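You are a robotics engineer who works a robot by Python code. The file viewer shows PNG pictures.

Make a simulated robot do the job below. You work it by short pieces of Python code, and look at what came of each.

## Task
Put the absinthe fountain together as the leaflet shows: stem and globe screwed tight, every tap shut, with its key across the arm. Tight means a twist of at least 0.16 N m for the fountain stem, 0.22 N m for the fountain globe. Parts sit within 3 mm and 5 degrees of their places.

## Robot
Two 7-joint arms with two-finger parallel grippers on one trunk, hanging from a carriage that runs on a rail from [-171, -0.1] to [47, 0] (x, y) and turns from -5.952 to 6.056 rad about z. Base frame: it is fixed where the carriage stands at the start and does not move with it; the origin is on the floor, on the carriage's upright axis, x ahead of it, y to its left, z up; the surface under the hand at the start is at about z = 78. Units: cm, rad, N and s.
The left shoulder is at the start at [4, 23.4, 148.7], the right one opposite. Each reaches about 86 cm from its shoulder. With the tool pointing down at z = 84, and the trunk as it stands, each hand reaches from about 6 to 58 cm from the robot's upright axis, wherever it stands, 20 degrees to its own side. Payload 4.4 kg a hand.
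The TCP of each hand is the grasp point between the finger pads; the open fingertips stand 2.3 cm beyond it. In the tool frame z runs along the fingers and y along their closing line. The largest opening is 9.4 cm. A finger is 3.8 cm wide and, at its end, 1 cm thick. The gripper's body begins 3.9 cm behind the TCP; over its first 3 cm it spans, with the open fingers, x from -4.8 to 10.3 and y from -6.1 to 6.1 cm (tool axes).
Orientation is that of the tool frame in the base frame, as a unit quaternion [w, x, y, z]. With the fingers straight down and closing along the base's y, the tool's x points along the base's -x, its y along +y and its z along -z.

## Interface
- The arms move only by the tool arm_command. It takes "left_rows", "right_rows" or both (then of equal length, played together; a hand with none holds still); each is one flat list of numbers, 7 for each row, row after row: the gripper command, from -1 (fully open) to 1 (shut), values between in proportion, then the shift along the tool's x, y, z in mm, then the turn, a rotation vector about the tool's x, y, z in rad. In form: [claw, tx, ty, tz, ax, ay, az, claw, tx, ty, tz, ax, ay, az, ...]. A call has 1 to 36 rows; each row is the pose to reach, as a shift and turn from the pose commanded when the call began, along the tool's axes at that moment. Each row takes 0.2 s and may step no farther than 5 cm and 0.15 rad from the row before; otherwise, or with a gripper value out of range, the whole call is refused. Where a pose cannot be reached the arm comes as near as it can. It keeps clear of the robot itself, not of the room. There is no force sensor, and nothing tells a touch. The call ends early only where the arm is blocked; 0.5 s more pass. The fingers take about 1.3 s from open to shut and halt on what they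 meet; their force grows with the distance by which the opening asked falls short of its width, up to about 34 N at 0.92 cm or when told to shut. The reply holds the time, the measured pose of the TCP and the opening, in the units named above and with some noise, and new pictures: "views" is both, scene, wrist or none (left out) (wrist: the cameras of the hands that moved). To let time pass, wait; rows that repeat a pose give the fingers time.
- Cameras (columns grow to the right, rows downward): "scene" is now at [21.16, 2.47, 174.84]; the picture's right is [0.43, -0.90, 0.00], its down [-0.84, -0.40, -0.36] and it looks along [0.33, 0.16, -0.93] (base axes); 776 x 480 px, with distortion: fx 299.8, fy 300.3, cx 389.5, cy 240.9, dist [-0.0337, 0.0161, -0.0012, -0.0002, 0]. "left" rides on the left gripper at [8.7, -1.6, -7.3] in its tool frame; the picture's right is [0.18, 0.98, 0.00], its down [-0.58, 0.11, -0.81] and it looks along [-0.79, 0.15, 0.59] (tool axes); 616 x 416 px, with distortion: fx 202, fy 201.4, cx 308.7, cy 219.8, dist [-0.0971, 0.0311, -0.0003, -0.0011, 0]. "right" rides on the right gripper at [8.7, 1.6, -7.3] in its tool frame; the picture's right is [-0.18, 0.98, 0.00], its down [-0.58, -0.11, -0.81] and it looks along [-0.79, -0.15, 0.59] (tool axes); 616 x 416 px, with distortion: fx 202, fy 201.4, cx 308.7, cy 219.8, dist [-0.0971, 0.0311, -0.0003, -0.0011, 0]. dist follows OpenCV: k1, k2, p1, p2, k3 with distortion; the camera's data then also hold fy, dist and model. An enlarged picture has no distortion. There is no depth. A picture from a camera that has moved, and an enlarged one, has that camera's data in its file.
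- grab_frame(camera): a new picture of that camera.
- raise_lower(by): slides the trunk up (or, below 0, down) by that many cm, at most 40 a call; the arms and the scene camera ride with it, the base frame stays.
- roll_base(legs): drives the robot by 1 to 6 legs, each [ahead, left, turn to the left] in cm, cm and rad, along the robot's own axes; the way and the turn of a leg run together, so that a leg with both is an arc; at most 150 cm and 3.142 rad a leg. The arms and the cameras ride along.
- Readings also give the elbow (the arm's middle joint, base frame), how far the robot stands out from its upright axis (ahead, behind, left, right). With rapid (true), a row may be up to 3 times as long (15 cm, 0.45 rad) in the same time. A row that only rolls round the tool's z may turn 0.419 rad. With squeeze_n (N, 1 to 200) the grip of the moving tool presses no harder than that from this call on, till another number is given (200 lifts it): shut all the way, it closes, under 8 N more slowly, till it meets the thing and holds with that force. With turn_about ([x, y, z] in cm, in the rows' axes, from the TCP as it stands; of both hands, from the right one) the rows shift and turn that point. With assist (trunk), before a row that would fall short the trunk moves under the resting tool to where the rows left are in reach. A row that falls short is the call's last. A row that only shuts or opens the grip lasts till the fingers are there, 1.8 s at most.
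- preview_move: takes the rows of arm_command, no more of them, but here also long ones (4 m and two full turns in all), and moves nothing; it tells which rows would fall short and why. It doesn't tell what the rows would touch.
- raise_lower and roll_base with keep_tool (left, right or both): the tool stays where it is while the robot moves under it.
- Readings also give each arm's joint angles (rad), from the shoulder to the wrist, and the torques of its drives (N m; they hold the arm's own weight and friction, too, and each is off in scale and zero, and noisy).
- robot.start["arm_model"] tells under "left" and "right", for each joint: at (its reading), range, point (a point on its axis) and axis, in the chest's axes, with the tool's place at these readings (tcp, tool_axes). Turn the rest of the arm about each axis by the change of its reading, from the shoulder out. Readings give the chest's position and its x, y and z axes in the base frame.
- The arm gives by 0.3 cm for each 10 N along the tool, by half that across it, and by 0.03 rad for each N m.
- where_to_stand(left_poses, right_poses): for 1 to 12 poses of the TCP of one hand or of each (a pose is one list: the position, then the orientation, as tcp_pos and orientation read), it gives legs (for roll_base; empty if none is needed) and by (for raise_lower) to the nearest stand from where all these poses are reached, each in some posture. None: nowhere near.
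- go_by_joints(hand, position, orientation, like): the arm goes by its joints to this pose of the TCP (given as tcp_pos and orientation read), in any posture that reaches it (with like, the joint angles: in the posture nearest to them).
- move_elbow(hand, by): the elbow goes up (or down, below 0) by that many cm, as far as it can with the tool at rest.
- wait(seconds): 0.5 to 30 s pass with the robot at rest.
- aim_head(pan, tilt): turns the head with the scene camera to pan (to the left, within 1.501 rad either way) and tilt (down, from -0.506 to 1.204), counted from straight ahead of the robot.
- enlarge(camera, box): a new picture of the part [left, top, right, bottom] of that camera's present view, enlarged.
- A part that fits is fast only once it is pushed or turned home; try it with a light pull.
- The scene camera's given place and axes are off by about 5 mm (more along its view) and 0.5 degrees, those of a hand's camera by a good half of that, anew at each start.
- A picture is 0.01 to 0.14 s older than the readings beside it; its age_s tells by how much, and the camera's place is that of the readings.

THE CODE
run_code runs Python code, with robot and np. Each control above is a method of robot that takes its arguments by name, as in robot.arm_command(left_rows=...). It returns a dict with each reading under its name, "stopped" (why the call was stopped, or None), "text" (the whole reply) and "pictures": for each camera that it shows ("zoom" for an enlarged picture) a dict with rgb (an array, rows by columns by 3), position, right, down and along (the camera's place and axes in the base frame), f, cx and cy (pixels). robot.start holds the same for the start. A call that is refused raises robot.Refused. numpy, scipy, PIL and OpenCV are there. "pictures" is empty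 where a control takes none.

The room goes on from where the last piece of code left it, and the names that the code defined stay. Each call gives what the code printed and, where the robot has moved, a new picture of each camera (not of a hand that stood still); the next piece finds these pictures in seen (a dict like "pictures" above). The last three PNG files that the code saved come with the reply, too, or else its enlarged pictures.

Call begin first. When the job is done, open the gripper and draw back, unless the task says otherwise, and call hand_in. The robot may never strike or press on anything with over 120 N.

Request:
begin()

```text
The code runs in /workdir/runs/start0.
time: 0.0
left_tcp_pos: [42.7, 26.3, 103.46]
left_orientation: [0.0, 0.0, 1.0, 0.001]
left_gripper_width: 9.39
left_joint angles: [0.297, 0.644, -0.635, 1.801, 0.691, -1.644, 0.644]
left_joint torques: [11.4, 6.99, 6.52, 5.66, 0.0, -0.04, -0.01]
left_elbow: [15.45, 44.61, 119.88]
right_tcp_pos: [54.61, -20.83, 104.59]
right_orientation: [0.0, 0.0, 1.0, 0.0]
right_gripper_width: 9.37
right_joint angles: [0.579, 0.382, -0.67, 1.393, 0.627, -1.665, 0.527]
right_joint torques: [17.54, 1.52, 5.74, 7.93, 0.03, 0.1, -0.16]
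right_elbow: [25.68, -35.82, 120.2]
trunk travel left (down, up): [-62.4, 14.6]
robot x, y, heading: [0.34, 0.19, -0.002]
stands out: [59.9, 9.4, 52.8, 43.9]
chest position: [-0.07, -0.0, 148.62]
chest axes: [[1.0, 0.0, 0.0], [0.0, 1.0, 0.0], [0.0, 0.0, 1.0]]
head pan, tilt: [0.445, 1.201]
at 0 s; pictures: scene, right, left
```

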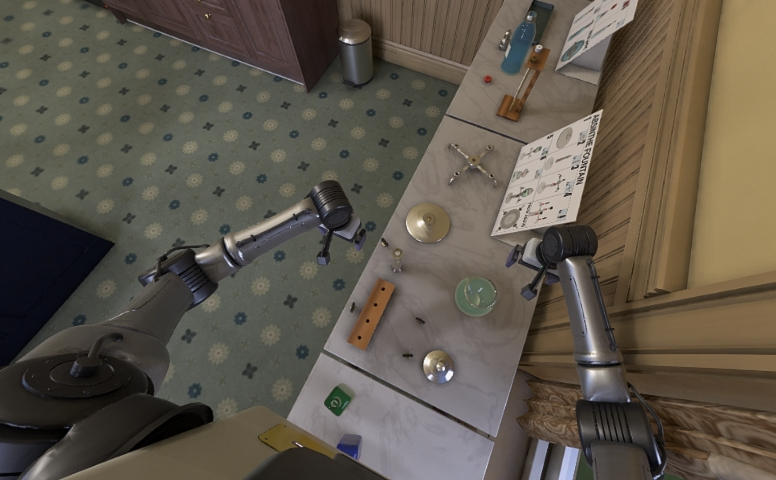

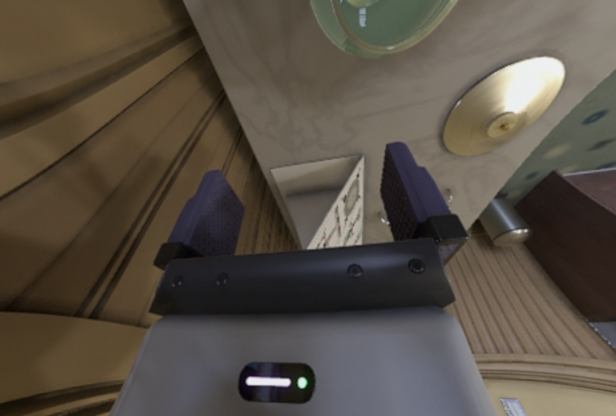

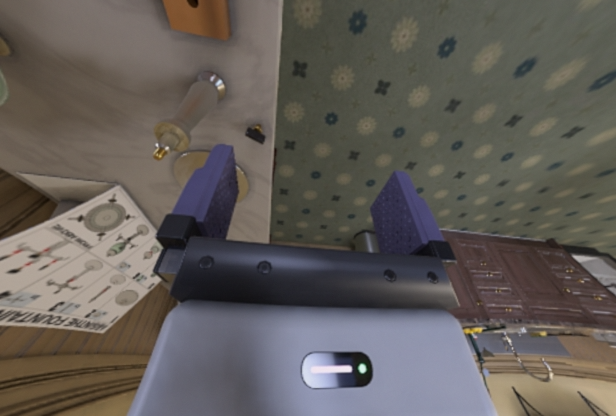

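```python
print(robot.start.keys())
print(robot.start['arm_model'])
from PIL import Image
def save(p,name):
    Image.fromarray(p['rgb']).save(name)
r=robot.enlarge(camera='scene',box=[480,100,620,250]); save(r['pictures']['zoom'],'a.png')
print(r['text'])
r=robot.enlarge(camera='scene',box=[330,190,520,400]); save(r['pictures']['zoom'],'b.png')
r=robot.enlarge(camera='left',box=[0,170,180,340]); save(r['pictures']['zoom'],'c.png')
```

```text
dict_keys(['stopped', 'text', 'time', 'left_tcp_pos', 'left_orientation', 'left_gripper_width', 'left_joint angles', 'left_joint torques', 'left_elbow', 'right_tcp_pos', 'right_orientation', 'right_gripper_width', 'right_joint angles', 'right_joint torques', 'right_elbow', 'trunk travel left (down, up)', 'robot x, y, heading', 'stands out', 'chest position', 'chest axes', 'head pan, tilt', 'pictures', 'arm_model'])
{'left': {'at': [0.29653, 0.64333, -0.63495, 1.80135, 0.69045, -1.64358, 0.64455], 'range': [[-1.15192, 2.96706], [-0.40143, 2.56563], [-2.56563, 2.56563], [0.03491, 2.51327], [-2.86234, 2.86234], [-2.00713, 2.00713], [-3.00197, 3.00197]], 'point': [[4.0, 16.14, 0.0], [4.0, 23.44, 0.0], [6.63, 30.17, -8.59], [15.49, 44.42, -28.98], [25.13, 39.66, -30.63], [42.78, 26.4, -29.02], [42.78, 26.4, -34.52]], 'axis': [[0.0, -1.0, 0.0], [0.9564, 0.0, 0.2922], [-0.2338, -0.5999, 0.7652], [-0.4261, -0.6442, -0.6352], [-0.7974, 0.5991, -0.0726], [-0.6007, -0.7995, 0.0], [0.0001, -0.0001, 1.0]], 'slides': [False, False, False, False, False, False, False], 'tcp': [42.78, 26.4, -45.22], 'tool_axes': [[-1.0, -0.0002, 0.0001], [-0.0002, 1.0, 0.0001], [-0.0001, 0.0001, -1.0]]}, 'right': {'at': [0.57927, 0.38188, -0.67038, 1.39277, 0.62657, -1.66487, 0.52796], 'range': [[-1.15192, 2.96706], [-0.40143, 2.56563], [-2.56563, 2.56563], [0.03491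, 2.51327], [-2.86234, 2.86234], [-2.00713, 2.00713], [-3.00197, 3.00197]], 'point': [[4.0, -16.14, 0.0], [4.0, -23.43, 0.0], [9.71, -27.62, -8.72], [25.47, -35.59, -28.35], [35.56, -31.83, -29.89], [54.6, -20.73, -27.81], [54.6, -20.73, -33.31]], 'axis': [[0.0, -1.0, 0.0], [-0.8369, 0.0, -0.5474], [0.508, -0.3726, -0.7766], [0.3601, -0.7271, 0.5845], [0.86, 0.5015, 0.0939], [0.5037, -0.8639, 0.0008], [0.0004, -0.0007, -1.0]], 'slides': [False, False, False, False, False, False, False], 'tcp': [54.6, -20.74, -44.01], 'tool_axes': [[-1.0, 0.0001, -0.0004], [0.0001, 1.0, -0.0007], [0.0004, -0.0007, -1.0]]}}
3.16 times; it has an f, cx and cy of its own
at 0 s; pictures: a.png, b.png, c.png
```

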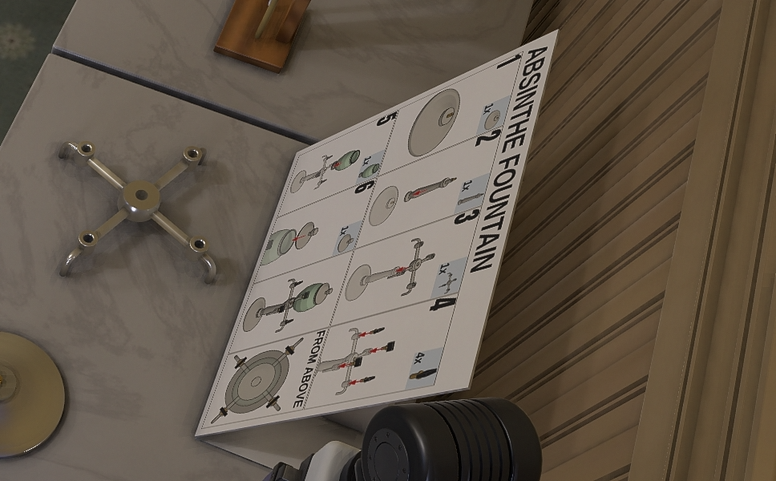

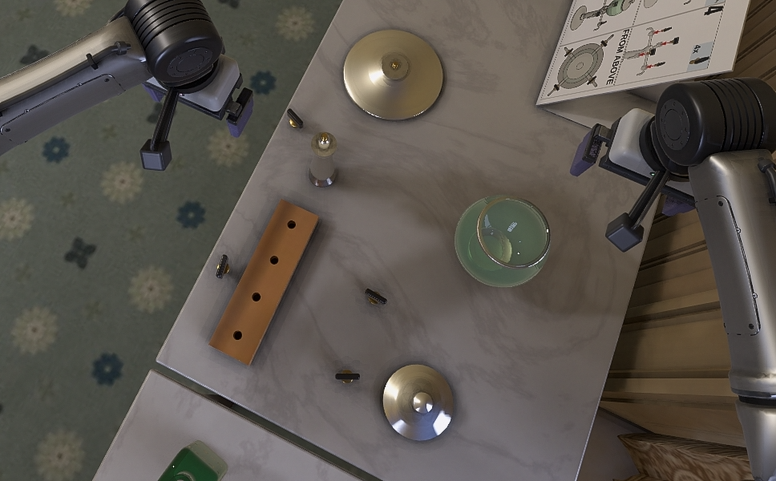

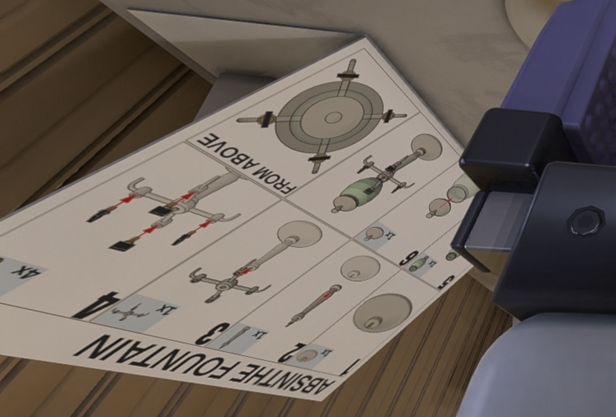

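```python
import cv2
def ray(p,u,v):
    if 'dist' in p and p['dist'] is not None and np.any(p['dist']):
        K=np.array([[p['f'],0,p['cx']],[0,p.get('fy',p['f']),p['cy']],[0,0,1.]])
        x,y=cv2.undistortPointsIter(np.array([[[u,v]]],float),K,np.array(p['dist'],float),None,None,(3,100,1e-9))[0,0]
    else:
        x=(u-p['cx'])/p['f']; y=(v-p['cy'])/p.get('fy',p['f'])
    d=np.array(p['right'])*x+np.array(p['down'])*y+np.array(p['along'])
    return np.array(p['position'],float),d/np.linalg.norm(d)
def onz(p,u,v,z):
    o,d=ray(p,u,v); return o+d*(z-o[2])/d[2]
def proj(p,P):
    P=np.atleast_2d(np.array(P,float))-np.array(p['position'])
    c=np.stack([P@np.array(p['right']),P@np.array(p['down']),P@np.array(p['along'])],1)
    K=np.array([[p['f'],0,p['cx']],[0,p.get('fy',p['f']),p['cy']],[0,0,1.]])
    D=np.array(p['dist'],float) if p.get('dist') is not None else np.zeros(5)
    return cv2.projectPoints(c,np.zeros(3),np.zeros(3),K,D)[0][:,0]
def tri(*obs):
    A=np.zeros((3,3));b=np.zeros(3);L=[]
    for p,u,v in obs:
        o,d=ray(p,u,v);M=np.eye(3)-np.outer(d,d);A+=M;b+=M@o;L.append((o,M))
    X=np.linalg.solve(A,b)
    return X,[round(float(np.linalg.norm(M@(X-o))),2) for o,M in L]
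np.set_printoptions(precision=3,suppress=True)
z0=robot.enlarge(camera='scene',box=[480,100,620,250])['pictures']['zoom']
print({k:v for k,v in z0.items() if k!='rgb'})
print({k:v for k,v in robot.start['pictures']['scene'].items() if k!='rgb'})
corn=[(558,30),(471,389),(195,435),(296,151)]
rays=[ray(z0,*c) for c in corn]
def pt(r): return r[0]+r[1]*80
W,H=1500,1000
out=np.zeros((H,W,3),np.uint8)
for box in ([540,105,610,185],[520,160,600,235],[485,140,570,200],[485,180,570,245]):
    z=robot.enlarge(camera='scene',box=box)['pictures']['zoom']
    src=proj(z,[pt(r) for r in rays]).astype(np.float32)
    M=cv2.getPerspectiveTransform(src,np.float32([[0,0],[W,0],[W,H],[0,H]]))
    w=cv2.warpPerspective(z['rgb'],M,(W,H),flags=cv2.INTER_CUBIC)
    m=cv2.warpPerspective(np.ones(z['rgb'].shape[:2],np.uint8),M,(W,H),flags=cv2.INTER_NEAREST)
    m=cv2.erode(m,np.ones((9,9)))>0
    out[m]=w[m]
Image.fromarray(out).save('a.png')
```

```text
{'position': array([ 21.16,   2.47, 174.84]), 'right': array([ 0.431, -0.902,  0.   ]), 'down': array([-0.841, -0.402, -0.362]), 'along': array([ 0.327,  0.156, -0.932]), 'f': 948.1, 'cx': -126.3, 'cy': 451.1, 'age_s': 0.034}
{'position': array([ 21.16,   2.47, 174.84]), 'right': array([ 0.431, -0.902,  0.   ]), 'down': array([-0.841, -0.402, -0.362]), 'along': array([ 0.327,  0.156, -0.932]), 'f': 299.8, 'cx': 389.5, 'cy': 240.9, 'fy': 300.3, 'dist': array([-0.034,  0.016, -0.001, -0.   ,  0.   ]), 'model': 'radial', 'age_s': 0.034}
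at 0 s; pictures: a.png
```

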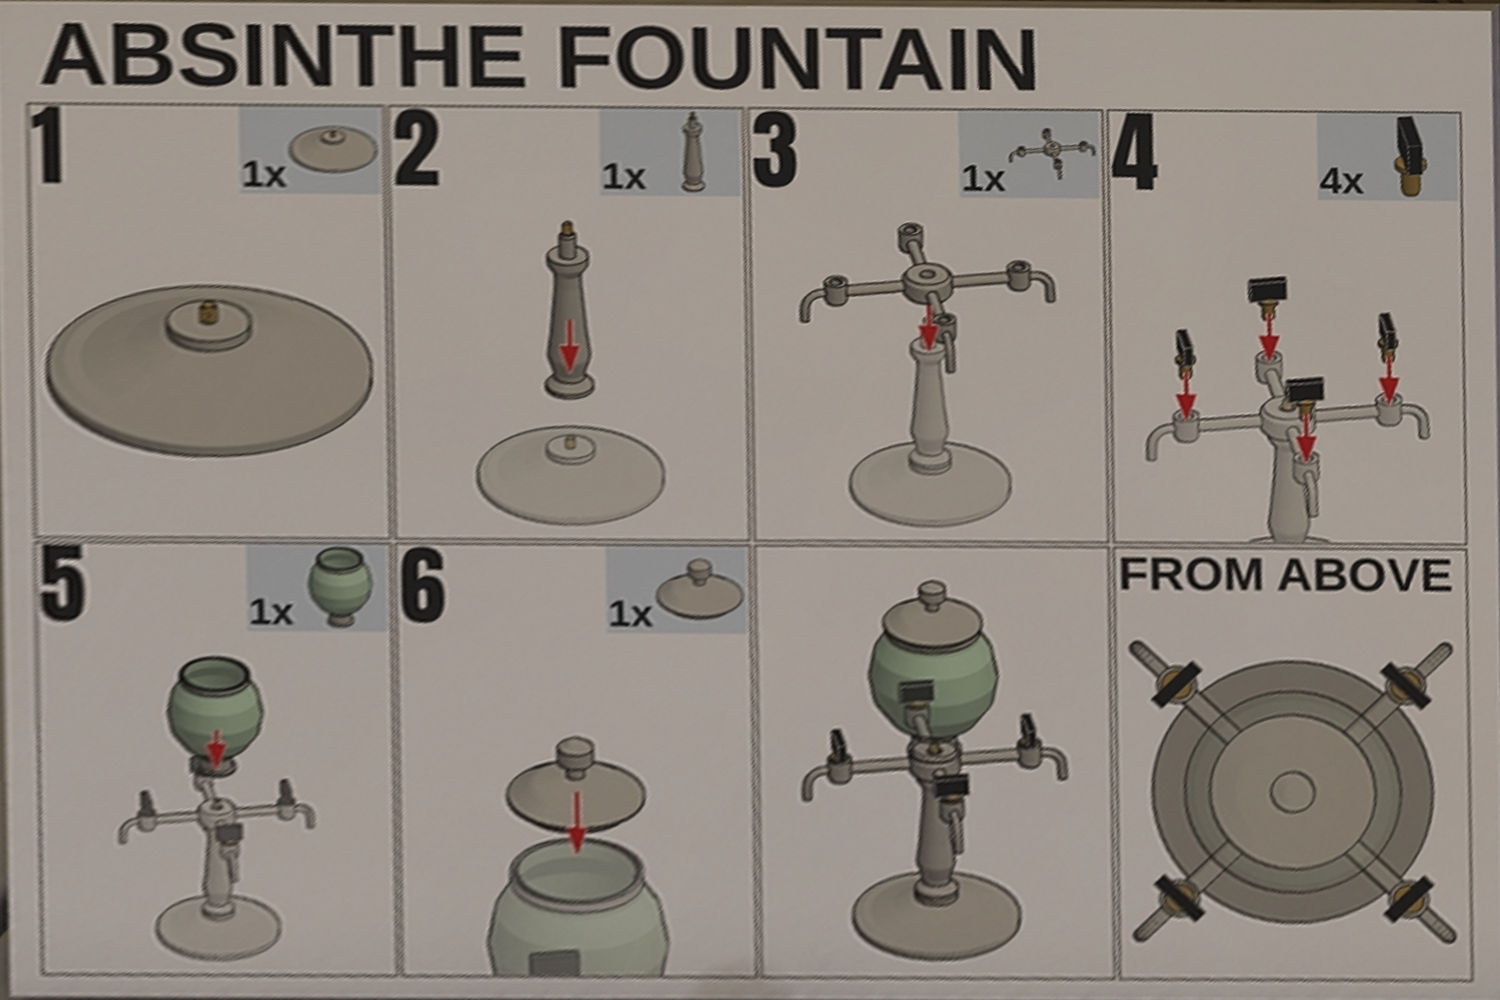

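```python
def zoom(cam,box,name=None):
    z=robot.enlarge(camera=cam,box=[int(round(b)) for b in box])['pictures']['zoom']
    if name: save(z,name)
    return z
S0=robot.start['pictures']['scene']; L0=robot.start['pictures']['left']; R0=robot.start['pictures']['right']
za=zoom('scene',[350,200,480,280],'a.png')
zb=zoom('scene',[330,280,460,390],'b.png')
zc=zoom('left',[130,50,290,210],'c.png')
for n,(u,v) in dict(foot=(428,222),stem=(397,268),globe=(475,296),lid=(438,366),cross=(473,163),k1=(384,243),k2=(353,308),k3=(420,321),k4=(407,356),rack=(372,315),corner=(324,350),corner2=(446,115),c3=(497,438)).items(): print(n,onz(S0,u,v,78))
```

```text
foot [67.529  9.452 78.   ]
stem [47.445 12.24  78.   ]
globe [ 49.8   -14.627  78.   ]
lid [ 25.104 -11.784  78.   ]
cross [98.209  3.444 78.   ]
k1 [53.616 20.08  78.   ]
k2 [29.371 19.319 78.   ]
k3 [34.886 -1.623 78.   ]
k4 [23.688 -2.207 78.   ]
rack [30.035 12.854 78.   ]
corner [14.295 21.351 78.   ]
corner2 [115.978  21.663  78.   ]
c3 [ 14.779 -33.901  78.   ]
at 0 s; pictures: a.png, b.png, c.png
```

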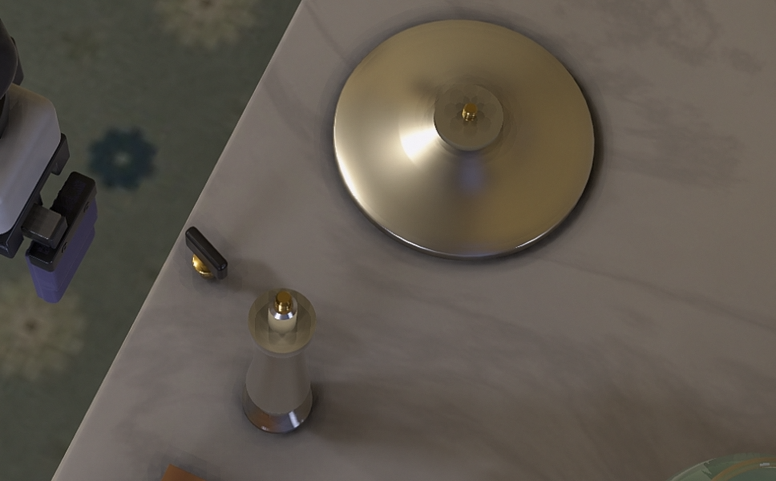

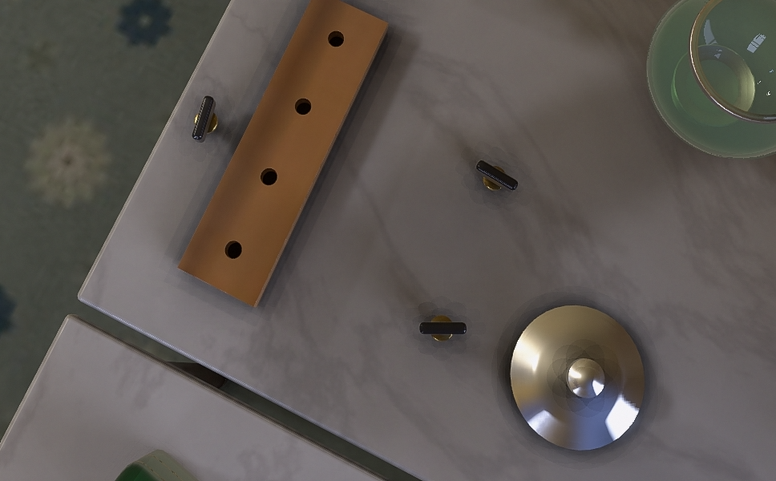

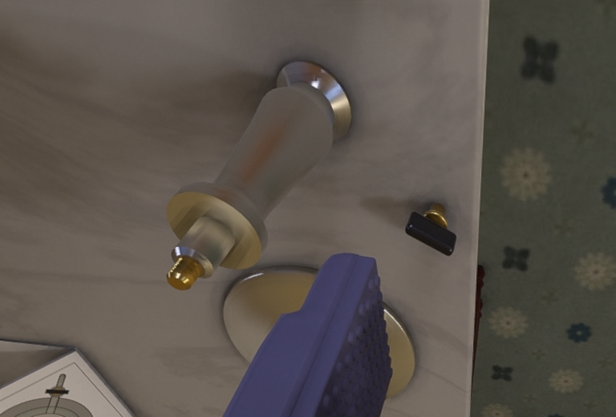

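```python
import time
print('stem top',tri((za,284,298),(zc,180,277)))
print('key1 top',tri((za,207,249),(zc,430,237)))
zd=zoom('scene',[435,255,515,335],'a.png')
ze=zoom('right',[290,0,470,110],'b.png')
zf=zoom('right',[425,40,585,170],'c.png')
print(robot.start['text'])
```

```text
stem top (array([47.7  , 12.563, 94.819]), [0.13, 0.13])
key1 top (array([53.171, 19.503, 80.9  ]), [0.08, 0.08])
time: 0.0
left_tcp_pos: [42.7, 26.3, 103.46]
left_orientation: [0.0, 0.0, 1.0, 0.001]
left_gripper_width: 9.39
left_joint angles: [0.297, 0.644, -0.635, 1.801, 0.691, -1.644, 0.644]
left_joint torques: [11.4, 6.99, 6.52, 5.66, 0.0, -0.04, -0.01]
left_elbow: [15.45, 44.61, 119.88]
right_tcp_pos: [54.61, -20.83, 104.59]
right_orientation: [0.0, 0.0, 1.0, 0.0]
right_gripper_width: 9.37
right_joint angles: [0.579, 0.382, -0.67, 1.393, 0.627, -1.665, 0.527]
right_joint torques: [17.54, 1.52, 5.74, 7.93, 0.03, 0.1, -0.16]
right_elbow: [25.68, -35.82, 120.2]
trunk travel left (down, up): [-62.4, 14.6]
robot x, y, heading: [0.34, 0.19, -0.002]
stands out: [59.9, 9.4, 52.8, 43.9]
chest position: [-0.07, -0.0, 148.62]
chest axes: [[1.0, 0.0, 0.0], [0.0, 1.0, 0.0], [0.0, 0.0, 1.0]]
head pan, tilt: [0.445, 1.201]
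at 0 s; pictures: a.png, b.png, c.png
```

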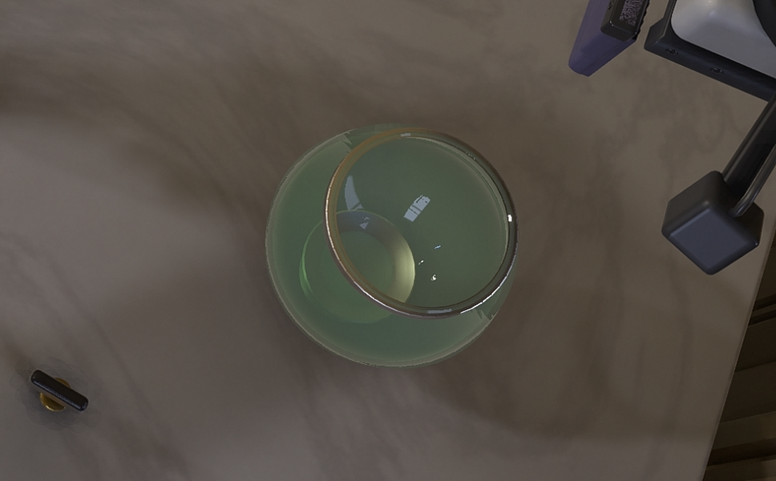

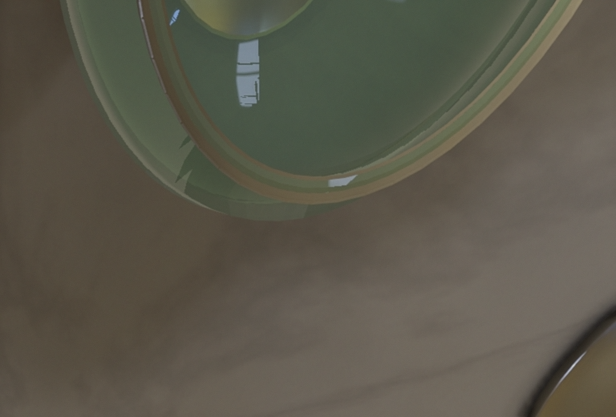

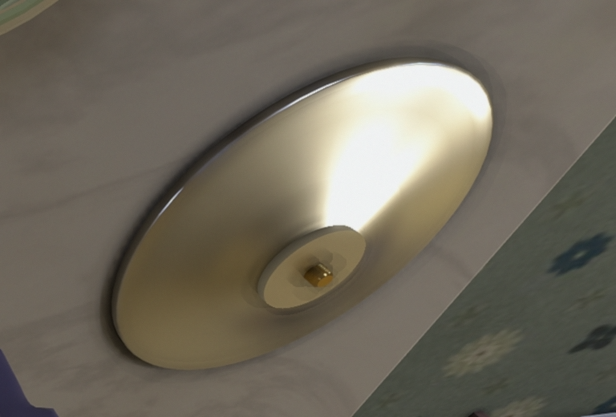

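```python
from scipy.spatial.transform import Rotation as Rot, Slerp
from scipy.optimize import least_squares
def q2R(q): return Rot.from_quat([q[1],q[2],q[3],q[0]]).as_matrix()
def R2q(R):
    x,y,z,w=Rot.from_matrix(R).as_quat(); return [float(w),float(x),float(y),float(z)]
def Rz(a): return Rot.from_rotvec([0,0,a]).as_matrix()
def Ry(a): return Rot.from_rotvec([0,a,0]).as_matrix()
def Rx(a): return Rot.from_rotvec([a,0,0]).as_matrix()
RD=np.diag([-1.,1,-1])
def down(yaw): return Rz(yaw)@RD
rs=[robot.wait(seconds=0.5) for i in range(8)]
for h in ('left','right'):
    for k in ('tcp_pos','orientation','joint angles','joint torques','gripper_width'):
        a=np.array([r[h+'_'+k] for r in rs]); print(h,k,a.mean(0),a.std(0))
r=robot.grab_frame(camera='right'); print(r.keys()); print(r['text']); print({k:v for k,v in r['pictures']['right'].items() if k!='rgb'})
for i in range(3):
    p=robot.grab_frame(camera='right')['pictures']['right']; print(p['position'],p['along'],p['right'])
print(rs[-1]['text'])
```

```text
left tcp_pos [ 42.7   26.3  103.46] [0. 0. 0.]
left orientation [0.    0.    1.    0.001] [0. 0. 0. 0.]
left joint angles [ 0.297  0.644 -0.635  1.801  0.691 -1.644  0.644] [0. 0. 0. 0. 0. 0. 0.]
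left joint torques [11.401  7.155  6.555  5.66  -0.008 -0.035 -0.015] [0.04  0.102 0.043 0.044 0.008 0.014 0.009]
left gripper_width 9.39 0.0
right tcp_pos [ 54.61  -20.831 104.59 ] [0.    0.003 0.   ]
right orientation [0. 0. 1. 0.] [0. 0. 0. 0.]
right joint angles [ 0.579  0.382 -0.67   1.393  0.627 -1.665  0.527] [0. 0. 0. 0. 0. 0. 0.]
right joint torques [17.976  1.649  5.916  7.954  0.056  0.115 -0.119] [0.18  0.161 0.182 0.159 0.042 0.03  0.024]
right gripper_width 9.37 0.0
dict_keys(['stopped', 'text', 'taken', 'pictures'])
taken
{'position': array([ 45.72, -19.09, 112.  ]), 'right': array([ 0.184,  0.983, -0.001]), 'down': array([ 0.582, -0.108,  0.806]), 'along': array([ 0.792, -0.149, -0.592]), 'f': 202.0, 'cx': 308.7, 'cy': 219.8, 'fy': 201.4, 'dist': array([-0.097,  0.031, -0.   , -0.001,  0.   ]), 'model': 'radial', 'age_s': 0.034}
[ 45.72 -19.09 112.  ] [ 0.792 -0.149 -0.592] [ 0.184  0.983 -0.001]
[ 45.72 -19.09 112.  ] [ 0.792 -0.149 -0.592] [ 0.184  0.983 -0.001]
[ 45.72 -19.09 112.  ] [ 0.792 -0.149 -0.592] [ 0.184  0.983 -0.001]
time: 4.1
left_tcp_pos: [42.7, 26.3, 103.46]
left_orientation: [0.0, 0.0, 1.0, 0.001]
left_gripper_width: 9.39
left_joint angles: [0.297, 0.644, -0.635, 1.801, 0.691, -1.644, 0.644]
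left_joint torques: [11.45, 7.02, 6.66, 5.68, -0.01, -0.04, 0.0]
left_elbow: [15.45, 44.61, 119.88]
right_tcp_pos: [54.61, -20.83, 104.59]
right_orientation: [0.0, 0.0, 1.0, 0.0]
right_gripper_width: 9.37
right_joint angles: [0.579, 0.382, -0.67, 1.393, 0.627, -1.665, 0.527]
right_joint torques: [18.16, 1.85, 6.02, 7.85, 0.08, 0.14, -0.11]
right_elbow: [25.68, -35.82, 120.2]
trunk travel left (down, up): [-62.4, 14.6]
robot x, y, heading: [0.34, 0.19, -0.002]
stands out: [59.9, 9.4, 52.8, 43.9]
chest position: [-0.07, -0.0, 148.62]
chest axes: [[1.0, 0.0, 0.0], [0.0, 1.0, 0.0], [0.0, 0.0, 1.0]]
head pan, tilt: [0.445, 1.201]
at 4 s; pictures: scene
```

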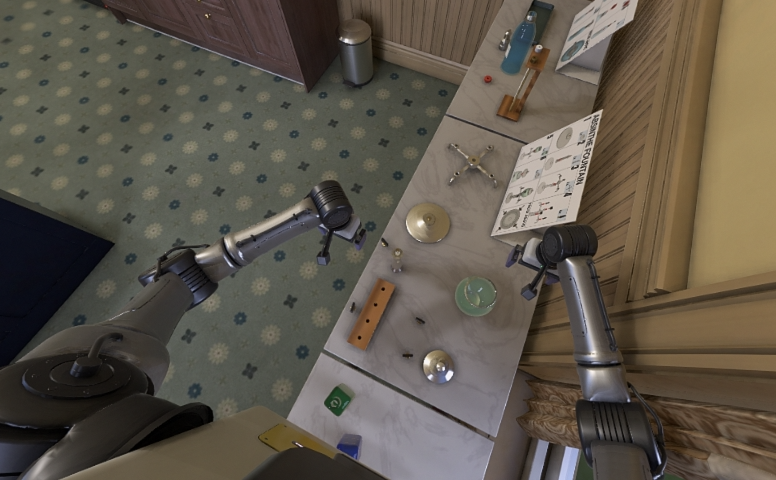

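```python
r=robot.aim_head(pan=-0.9,tilt=0.7); H1=r['pictures']['scene']; save(H1,'a.png')
r=robot.aim_head(pan=-1.4,tilt=0.9); H2=r['pictures']['scene']; save(H2,'b.png')
r=robot.aim_head(pan=0,tilt=0.3); H3=r['pictures']['scene']; save(H3,'c.png')
r=robot.aim_head(pan=0,tilt=1.1); H4=r['pictures']['scene']
for H in (H1,H2,H3,H4): print(H['position'],H['along'])
```

```text
[ 21.46  -6.86 178.55] [ 0.476 -0.599 -0.643]
[ 17.32  -7.64 176.86] [ 0.106 -0.611 -0.785]
[ 25.67  -0.   182.27] [ 0.955 -0.001 -0.296]
[ 22.48  -0.   175.46] [ 0.455 -0.    -0.89 ]
at 11 s; pictures: scene, a.png, b.png, c.png
```

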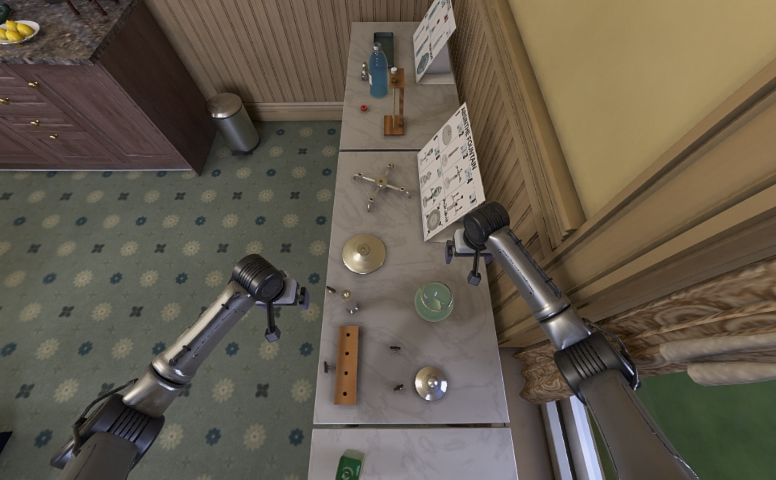

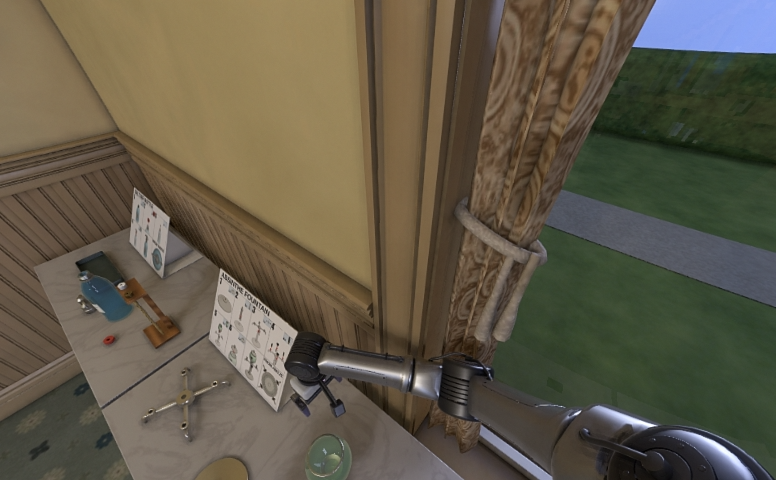

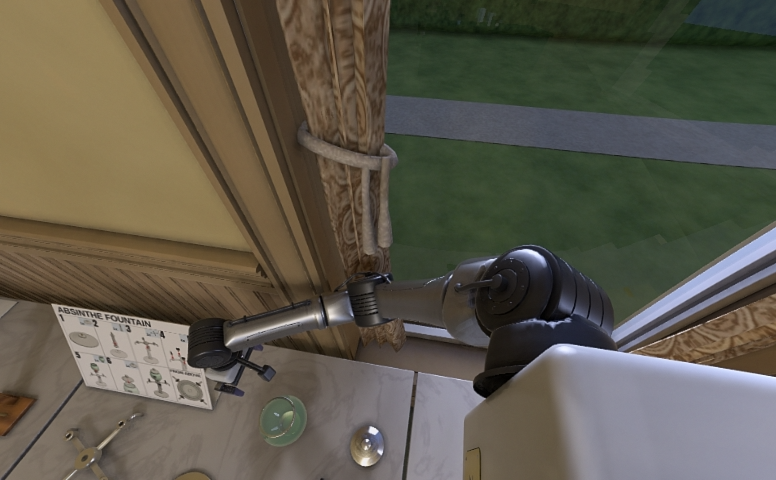

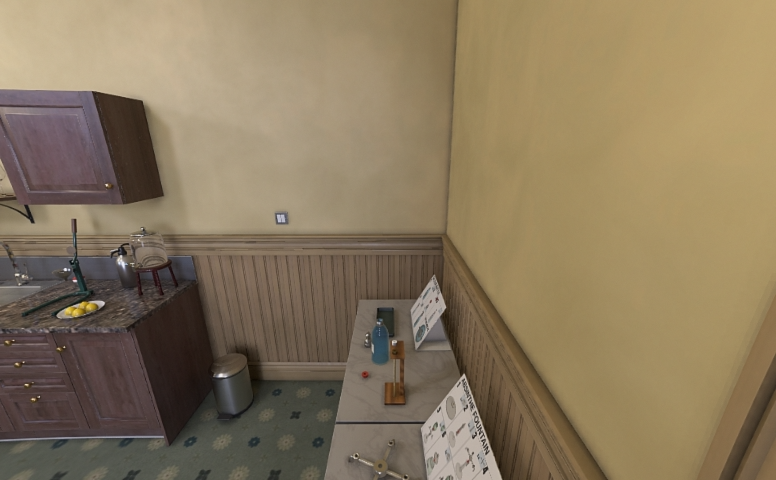

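```python
Pw=onz(H3,300,380,0); print('far wall',Pw)
o,d=ray(H3,446,232); print('corner',o+d*(Pw[0]-o[0])/d[0])
print('corner tri',tri((H3,443,236),(H1,118,131)))
print('rail end',tri((H1,372,288),(H2,256,254),(H4,586,219)))
print('frame bottom', onz(H2,356,359,0), onz(H4,500,347,0))
print('leaflet top far',tri((H1,220,268),(H2,51,304),(H4,465,102),(H3,465,373),(S0,602,109)))
print('leaflet bottom near',onz(H4,425,241,78),'far',onz(H4,417,153,78))
o,d=ray(H4,486,199); print(o+d*(onz(H4,425,241,78)[0]-o[0])/d[0])
print('tie',tri((H1,540,250),(H2,390,155)))
```

```text
far wall [225.978  73.804   0.   ]
corner [225.978 -39.34  126.637]
corner tri (array([260.66 , -44.296, 114.124]), [0.65, 0.65])
rail end (array([ 58.425, -45.765, 116.165]), [0.62, 0.73, 0.12])
frame bottom [ 45.397 -56.656   0.   ] [ 45.409 -61.994   0.   ]
leaflet top far (array([122.988, -29.513,  96.97 ]), [0.1, 0.4, 0.16, 0.61, 0.36])
leaflet bottom near [ 72.283 -12.989  78.   ] far [114.754 -11.885  78.   ]
[ 72.283 -27.776 104.458]
tie (array([ 24.952, -52.494, 144.414]), [0.21, 0.21])
at 11 s; pictures: none, as the robot has not moved
```

```python
last=robot.wait(seconds=0.5)
CMD={h:[np.array(last[h+'_tcp_pos'],float),q2R(last[h+'_orientation'])] for h in ('left','right')}
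GR={'left':-1.,'right':-1.}
def meas(h,r=None):
    r=r or last
    return np.array(r[h+'_tcp_pos'],float),q2R(r[h+'_orientation'])
def sync(h): CMD[h]=list(meas(h))
def path(h,wps,ds=2.5,da=0.1,ease=True):
    p0,R0=CMD[h]; out=[]
    for p,R in wps:
        p=p0 if p is None else np.array(p,float); R=R0 if R is None else R
        rv=Rot.from_matrix(R0.T@R).as_rotvec()
        n=max(np.linalg.norm(p-p0)/ds,np.linalg.norm(rv)/da)
        if ease and n>2:
            n=int(np.ceil(n))+2; w=np.ones(n); w[0]=w[-1]=.3; w[1]=w[-2]=.7; ts=np.cumsum(w)/w.sum()
        else:
            n=max(1,int(np.ceil(n))); ts=np.arange(1,n+1)/n
        for t in ts: out.append((p0+(p-p0)*t,R0@Rot.from_rotvec(rv*t).as_matrix()))
        p0,R0=p,R
    return out
def rows_of(h,poses,g):
    p0,R0=CMD[h]; rows=[]
    for p,R in poses: rows+= [float(g)]+list(map(float,R0.T@(p-p0)*10))+list(map(float,Rot.from_matrix(R0.T@R).as_rotvec()))
    return rows
def show(h):
    p,R=meas(h)
    print(h,'p',p,'err',p-CMD[h][0],'rerr',Rot.from_matrix(R@CMD[h][1].T).as_rotvec(),'w',last[h+'_gripper_width'],'\n   q',last[h+'_joint angles'],'elb',last[h+'_elbow'],'\n   tq',last[h+'_joint torques'],'out',last['stands out'],'chest',last['chest position'])
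def play(h,poses,g=None,**kw):
    global last
    if g is not None: GR[h]=g
    i=0
    while i<len(poses):
        ch=[]
        for P in poses[i:i+36]:
            if ch and Rot.from_matrix(CMD[h][1].T@P[1]).magnitude()>2.9: break
            ch.append(P)
        last=robot.arm_command(**{h+'_rows':rows_of(h,ch,GR[h])},**kw)
        CMD[h]=[ch[-1][0].copy(),ch[-1][1].copy()]; i+=len(ch)
        if last['stopped']:
            print('STOPPED',last['stopped']); print(last['text']); sync(h); raise RuntimeError('stopped')
    return last
def move(h,p=None,R=None,g=None,ds=2.5,da=0.1,v=False,**kw):
    play(h,path(h,[(p,R)],ds,da),g,**kw)
    if v: show(h)
def rel(h,d,**kw): move(h,CMD[h][0]+np.array(d,float),**kw)
def grip(h,g,**kw): play(h,[tuple(CMD[h])],g,**kw)
def gw(w): return float(np.clip(1-2*w/9.4,-1,1))
def prev(h,wps):
    p0,R0=CMD[h]; ps=[]
    for p,R in wps:
        p0=p0 if p is None else np.array(p,float); R0=R0 if R is None else R; ps.append((p0,R0))
    r=robot.preview_move(**{h+'_rows':rows_of(h,ps,GR[h])}); print(r['text']); return r
prev('left',[((40,44,110),None)])
prev('right',[((50,-10,106),None),((32,8,104),None)])
move('left',(40,44,110),v=True)
move('right',(50,-10,106),v=True)
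move('right',(32,8,104),v=True)
print(last['text'])
```

```text
every row is in reach
every row is in reach
left p [ 40.21  44.09 109.87] err [ 0.21  0.09 -0.13] rerr [0. 0. 0.] w 9.39 
   q [0.127, 1.035, -0.368, 1.845, 1.002, -1.527, 0.422] elb [9.65, 54.98, 129.16] 
   tq [9.04, 14.59, 8.58, 3.95, 0.05, -0.12, 0.03] out [59.9, 9.4, 63.2, 43.9] chest [-0.07, -0.0, 148.62]
right p [ 49.98  -9.96 106.13] err [-0.02  0.04  0.13] rerr [-0.002  0.     0.   ] w 9.37 
   q [0.536, 0.241, -0.747, 1.539, 0.532, -1.782, 0.73] elb [25.09, -30.4, 118.38] 
   tq [16.59, -2.09, 5.81, 8.14, 0.11, 0.11, -0.1] out [55.4, 9.4, 63.2, 38.2] chest [-0.07, -0.0, 148.62]
right p [ 32.03   8.13 103.94] err [ 0.03  0.13 -0.06] rerr [-0.002 -0.002  0.   ] w 9.37 
   q [0.298, -0.019, -1.035, 1.709, 0.257, -1.871, 1.094] elb [16.42, -20.13, 113.42] 
   tq [9.41, -8.61, 2.84, 9.17, -0.05, 0.03, -0.05] out [45.3, 9.4, 63.2, 30.2] chest [-0.06, 0.01, 148.65]
time: 18.5
left_tcp_pos: [40.22, 44.08, 109.88]
left_orientation: [0.0, 0.0, 1.0, 0.001]
left_gripper_width: 9.39
left_joint angles: [0.129, 1.033, -0.368, 1.845, 1.0, -1.529, 0.422]
left_joint torques: [8.71, 14.68, 8.49, 3.84, 0.03, 0.02, -0.02]
left_elbow: [9.7, 54.91, 129.3]
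right_tcp_pos: [32.03, 8.13, 103.94]
right_orientation: [0.001, 0.0, 1.0, -0.001]
right_gripper_width: 9.37
right_joint angles: [0.298, -0.019, -1.035, 1.709, 0.257, -1.871, 1.094]
right_joint torques: [9.41, -8.61, 2.84, 9.17, -0.05, 0.03, -0.05]
right_elbow: [16.42, -20.13, 113.42]
right joints allow a turn about the tool's z of: [0.873, -5.061]
trunk travel left (down, up): [-62.4, 14.6]
robot x, y, heading: [0.34, 0.19, -0.002]
stands out: [45.3, 9.4, 63.2, 30.2]
chest position: [-0.06, 0.01, 148.65]
chest axes: [[1.0, 0.0, 0.0001], [0.0, 1.0, 0.0001], [-0.0001, -0.0001, 1.0]]
head pan, tilt: [0.0, 1.098]
at 19 s; pictures: scene, right, left
```

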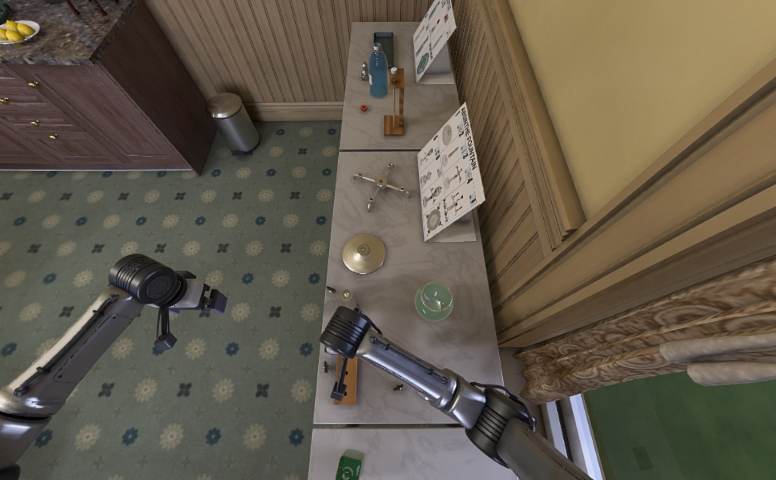

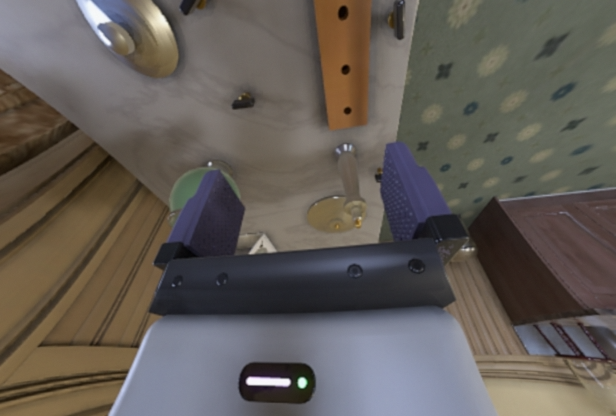

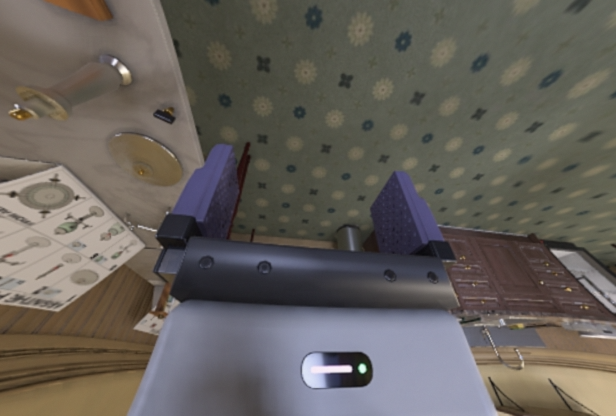

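```python
last=robot.raise_lower(by=8,keep_tool='both'); show('right'); show('left')
holes0=np.array([onz(zb,u,v,80.3) for u,v in [(336,39),(303,106),(269,176.5),(233,249.5)]]); print(holes0)
print(tri((zb,336,39),(seen['right'],347.5,110)),tri((zb,303,106),(seen['right'],346,69.5)),tri((zb,269,176.5),(seen['right'],343.5,13)))
for y in (-1,-0.5,1,2,3): 
    print(y,end=' '); prev('right',[(None,down(y/2)),(None,down(y))])
```

```text
right p [ 31.88   7.99 103.8 ] err [-0.12 -0.01 -0.2 ] rerr [0. 0. 0.] w 9.37 
   q [0.274, -0.01, -1.068, 1.499, 0.234, -1.641, 1.07] elb [15.82, -20.28, 120.93] 
   tq [9.6, -8.34, 3.24, 9.33, 0.09, 0.06, -0.12] out [45.1, 9.4, 60.7, 30.2] chest [-0.02, -0.08, 156.31]
left p [ 40.1   44.17 109.75] err [ 0.1   0.17 -0.25] rerr [0. 0. 0.] w 9.39 
   q [0.115, 0.93, -0.44, 1.674, 0.897, -1.396, 0.347] elb [9.41, 52.87, 133.48] 
   tq [8.64, 14.15, 7.93, 4.56, 0.03, -0.13, 0.03] out [45.1, 9.4, 60.7, 30.2] chest [-0.02, -0.08, 156.31]
[[38.608 13.069 80.3  ]
 [33.172 13.079 80.3  ]
 [27.689 13.042 80.3  ]
 [22.204 13.056 80.3  ]]
(array([38.781, 13.089, 79.339]), [0.09, 0.09]) (array([33.423, 13.234, 78.293]), [0.07, 0.07]) (array([28.226, 13.851, 72.354]), [0.08, 0.08])
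-1 every row is in reach
-0.5 every row is in reach
1 every row is in reach
2 every row is in reach
3 every row is in reach
at 20 s; pictures: scene
```

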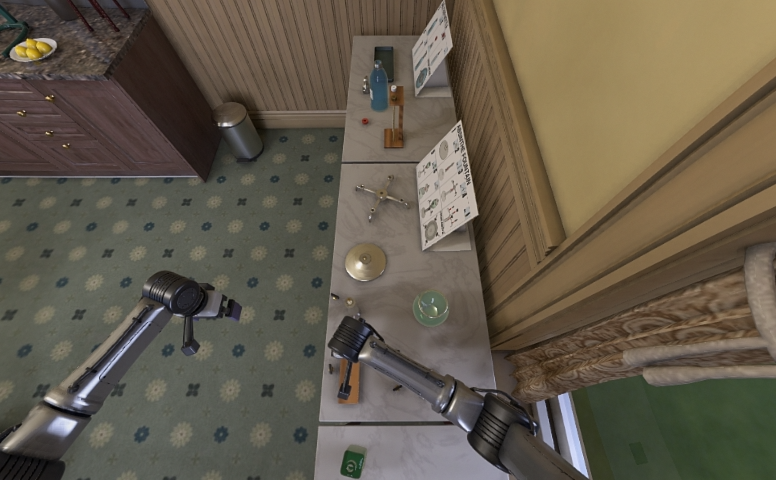

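```python
def zat(cam,P,k=6,name=None,pic=None):
    p=pic or robot.grab_frame(camera=cam)['pictures'][cam]
    u,v=proj(p,P)[0]; Hh,Ww=p['rgb'].shape[:2]; w=Ww/k; hh=Hh/k
    l=np.clip(u-w/2,0,Ww-w); t=np.clip(v-hh/2,0,Hh-hh)
    return zoom(cam,[l,t,l+w,t+hh],name)
def find_hole(z,P):
    u,v=proj(z,P)[0]; im=cv2.GaussianBlur(z['rgb'].astype(np.float32),(0,0),1.0)
    red=im[...,0]; org=(im[...,0]>1.35*im[...,1])&(im[...,0]>1.9*im[...,2])&(red>70)
    if org.sum()<2000: return None
    lev=np.median(red[org]); m=(red<0.72*lev).astype(np.uint8)
    cs,_=cv2.findContours(m,cv2.RETR_LIST,cv2.CHAIN_APPROX_NONE); best=None
    for c in cs:
        if len(c)<30 or not 250<cv2.contourArea(c)<9000: continue
        e=cv2.fitEllipse(c); d=np.hypot(e[0][0]-u,e[0][1]-v)
        if abs(cv2.contourArea(c)/(np.pi*e[1][0]*e[1][1]/4)-1)>0.04: continue
        if d<70 and (best is None or d<best[0]): best=(d,e)
    return best and best[1]
holes=np.array([onz(zb,u,v,80.0) for u,v in [(336,39),(303,106),(269,176.5),(233,249.5)]])
CAL={'left':[],'right':[]}; tiles=[]
def collect(h):
    pic=robot.grab_frame(camera=h)['pictures'][h]; n=0
    for i,P in enumerate(holes):
        u,v=proj(pic,P)[0]
        if not(15<u<600 and 8<v<250): continue
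        z=zat(h,P,pic=pic); e=find_hole(z,P)
        if e is None: continue
        CAL[h].append((z,i,e[0],meas(h))); n+=1
        im=z['rgb'].copy(); cv2.ellipse(im,e,(0,255,0),1); x,y=int(e[0][0]),int(e[0][1])
        tiles.append(cv2.getRectSubPix(im,(100,100),(x,y)))
    print('found',n,last[h+'_elbow'],last[h+'_joint angles'][6])
C=holes.mean(0)
def calpose(h,yaw,dist,z,tilt=0):
    R=down(yaw)@Ry(tilt); d=Rz(yaw)@np.array([1,-0.18 if h=='right' else .18,0])
    p=C-d*dist; p[2]=z
    return p,R
for yaw,dist,z,tilt in [(0,7,102,0),(-0.8,7,102,0),(0.8,7,102,0),(1.6,7,102,0),(2.4,6,102,0),(3.1,5,103,0)]:
    p,R=calpose('right',yaw,dist,z,tilt); move('right',p,R); last=robot.wait(seconds=0.5); collect('right')
def sheet(tiles,name,n=8):
    t=list(tiles)
    while len(t)%n: t.append(np.zeros_like(t[0]))
    Image.fromarray(np.vstack([np.hstack(t[i:i+n]) for i in range(0,len(t),n)])).save(name)
sheet(tiles,'a.png'); show('right')
```

```text
found 4 [11.04, -15.6, 120.3] 1.189
found 4 [21.4, -12.43, 124.99] 2.264
found 4 [30.19, -21.18, 129.81] 1.023
found 4 [34.45, -21.88, 134.9] 0.248
found 4 [35.7, -18.24, 137.62] -0.661
found 4 [35.07, -15.08, 137.54] -1.438
right p [ 35.42  12.06 102.89] err [ 0.014  0.072 -0.11 ] rerr [-0.002  0.004 -0.   ] w 9.37 
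   q [1.061, -0.154, -2.126, 1.251, 1.171, -1.018, -1.438] elb [35.07, -15.08, 137.54] 
   tq [16.62, -6.31, 7.57, 4.29, 0.05, 0.19, -0.1] out [47.0, 9.4, 60.7, 30.0] chest [-0.08, -0.03, 156.64]
at 40 s; pictures: scene, right, a.png
```

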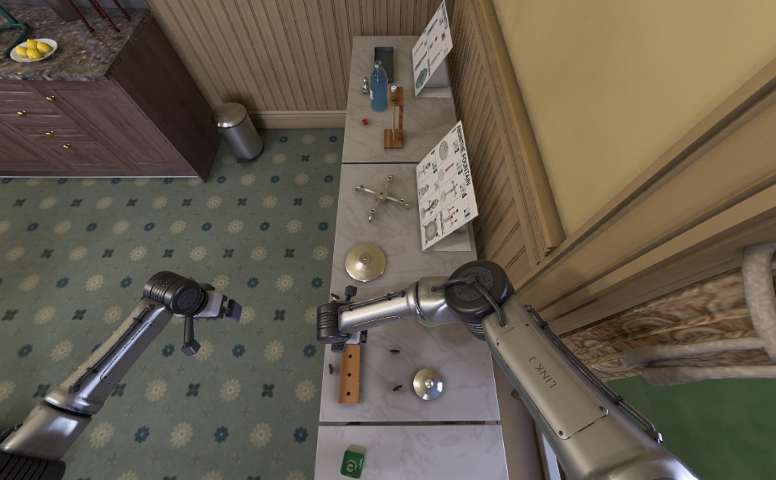

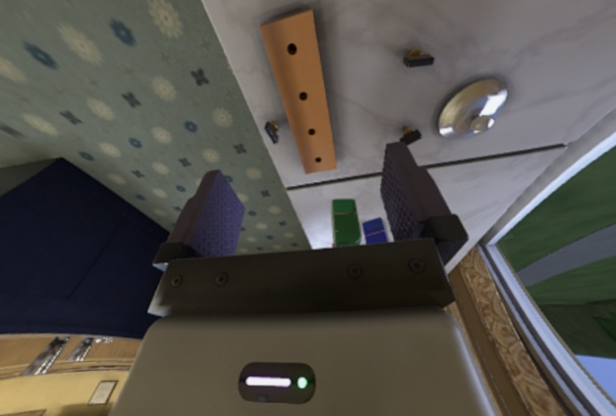

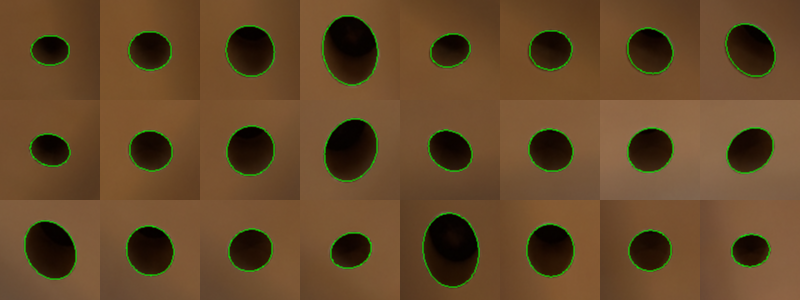

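```python
tiles=[]
def lookpose(h,target,yaw,tilt,dist,roll=0,off=0.5):
    # tool pose so that target lies at distance dist on a ray 'off' rad above the optical axis
    R=down(yaw)@Ry(tilt)@Rx(roll); s=1 if h=='right' else -1
    c=np.array([8.7,1.6*s,-7.3]); al=np.array([-.79,-.15*s,.59]); dn=np.array([-.58,-.11*s,-.81])
    d=al*np.cos(off)-dn*np.sin(off)
    return np.array(target)-R@(c+d*dist),R
for a in [(1.6,0.5,30,0),(1.6,-0.4,34,0),(0.8,0,32,0.45),(0.8,0,32,-0.45),(0,0,21,0)]:
    p,R=lookpose('right',C,*a); print(p,R[:,2]); prev('right',[(p,R)])
```

```text
[29.499 19.306 99.25 ] [ 0.014 -0.479 -0.878]
right hand would fall short: row 1 (row 1: the arm would meet the robot's body; short by 4.2 cm and 0.663 rad; the last pose is in reach with the trunk moved by -60.0 cm; with assist the robot looks for a place from which the rows are in reach)
[29.779 -1.075 99.542] [-0.011  0.389 -0.921]
every row is in reach
[19.885 16.959 99.133] [ 0.312 -0.303 -0.9  ]
right hand would fall short: row 1 (row 1: the arm would meet the robot's body; short by 3.3 cm and 0.471 rad; the last pose is in reach with the trunk moved by -15.0 cm; with assist the robot looks for a place from which the rows are in reach)
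[33.424  3.81  99.938] [-0.312  0.303 -0.9  ]
every row is in reach
[30.428 13.152 91.728] [ 0.  0. -1.]
every row is in reach
at 40 s; pictures: scene
```

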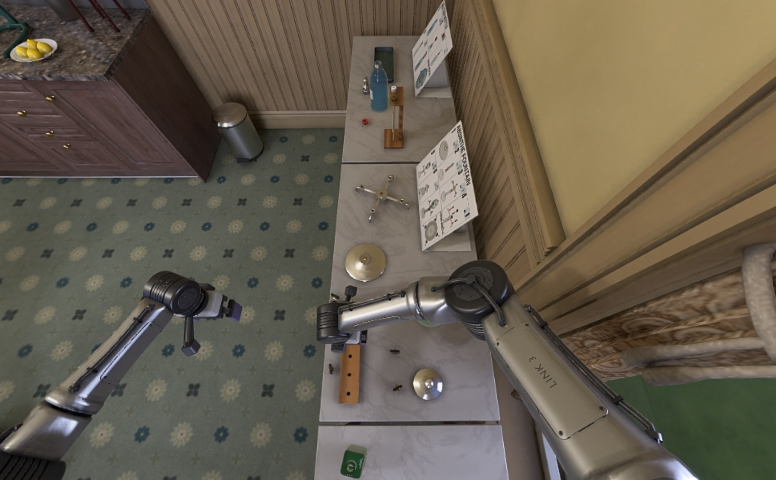

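```python
for a in [(1.6,-0.4,35,0),(0.8,0,33,-0.45),(0.3,0,31,0),(0,0,22,0)]:
    p,R=lookpose('right',C,*a); move('right',p,R); last=robot.wait(seconds=0.5); collect('right')
def corr(p,x):
    B=np.stack([p['right'],p['down'],p['along']],1); U,_,Vt=np.linalg.svd(B); B=U@Vt
    q=dict(p); q['position']=np.array(p['position'])+B@x[:3]; B2=B@Rot.from_rotvec(x[3:6]).as_matrix()
    q['right'],q['down'],q['along']=B2.T; return q
def fitcal(hs):
    def res(x):
        Hs=x[:12].reshape(4,3); out=[]
        for k,h in enumerate(hs):
            c=x[12+6*k:18+6*k]
            for z,i,uv,_ in CAL[h]:
                o,d=ray(corr(z,c),*uv); out+=list(np.cross(Hs[i]-o,d)/0.05)
            out+=list(c[:3]/0.3)+list(c[3:]/0.005)
        return np.array(out)
    s=least_squares(res,np.r_[holes.ravel(),np.zeros(6*len(hs))])
    sd=np.sqrt(np.diag(np.linalg.inv(s.jac.T@s.jac)))
    print(s.x[:12].reshape(4,3)); print(s.x[12:].round(4).tolist(),'\n',sd[12:].round(4).tolist()); print('rms cm',np.sqrt(np.mean(s.fun**2))*0.05)
    return s
s=fitcal(['right']); print((s.fun[:-6].reshape(-1,3)*0.05).round(2).tolist()); sheet(tiles,'a.png'); show('right')
```

```text
found 4 [26.12, -37.33, 129.53] -0.122
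found 4 [27.44, -29.65, 128.22] 0.284
found 4 [24.25, -19.07, 125.2] 1.265
found 3 [21.59, -14.03, 125.04] 1.333
[[38.387 12.951 80.624]
 [32.744 12.994 80.604]
 [27.094 13.028 80.589]
 [21.454 13.06  80.607]]
[0.3115, 0.3266, -0.4864, -0.0004, -0.0021, 0.0024] 
 [0.0733, 0.116, 0.1723, 0.0022, 0.0026, 0.0038]
rms cm 0.03484018567364768
[[0.01, 0.09, -0.0], [0.01, 0.07, -0.0], [0.0, 0.04, -0.0], [0.01, 0.01, 0.0], [0.01, -0.03, 0.02], [0.02, -0.05, 0.03], [0.05, -0.06, 0.04], [0.08, -0.08, 0.04], [-0.05, 0.02, -0.03], [-0.06, 0.02, -0.03], [-0.07, 0.0, -0.02], [-0.09, 0.0, -0.01], [0.02, 0.05, 0.03], [0.02, 0.05, 0.03], [0.01, 0.03, 0.02], [0.0, 0.03, 0.01], [-0.05, 0.0, 0.0], [-0.04, -0.01, 0.01], [-0.04, -0.0, 0.02], [-0.03, 0.01, 0.02], [0.06, 0.01, -0.01], [0.06, 0.03, -0.02], [0.05, 0.06, -0.02], [0.05, 0.07, -0.03], [0.01, -0.0, -0.0], [0.02, -0.01, -0.01], [0.03, -0.02, -0.03], [0.03, -0.01, -0.02], [0.01, -0.01, -0.0], [0.02, -0.03, -0.01], [0.03, -0.03, -0.02], [0.02, -0.02, -0.02], [-0.02, -0.04, -0.02], [-0.04, -0.02, -0.02], [-0.05, 0.0, -0.02], [-0.06, 0.04, -0.01], [0.01, -0.09, 0.01], [0.0, -0.04, 0.01], [0.01, 0.02, 0.0]]
right p [29.95 13.04 92.62] err [-0.063 -0.191 -0.014] rerr [0. 0. 0.] w 9.37 
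   q [0.506, -0.168, -1.588, 0.916, 0.564, -1.141, 1.333] elb [21.59, -14.03, 125.04] 
   tq [10.81, -10.91, 3.93, 7.95, 0.13, 0.12, -0.12] out [45.1, 9.4, 60.7, 30.0] chest [-0.08, -0.03, 156.59]
at 52 s; pictures: scene, right, a.png
```

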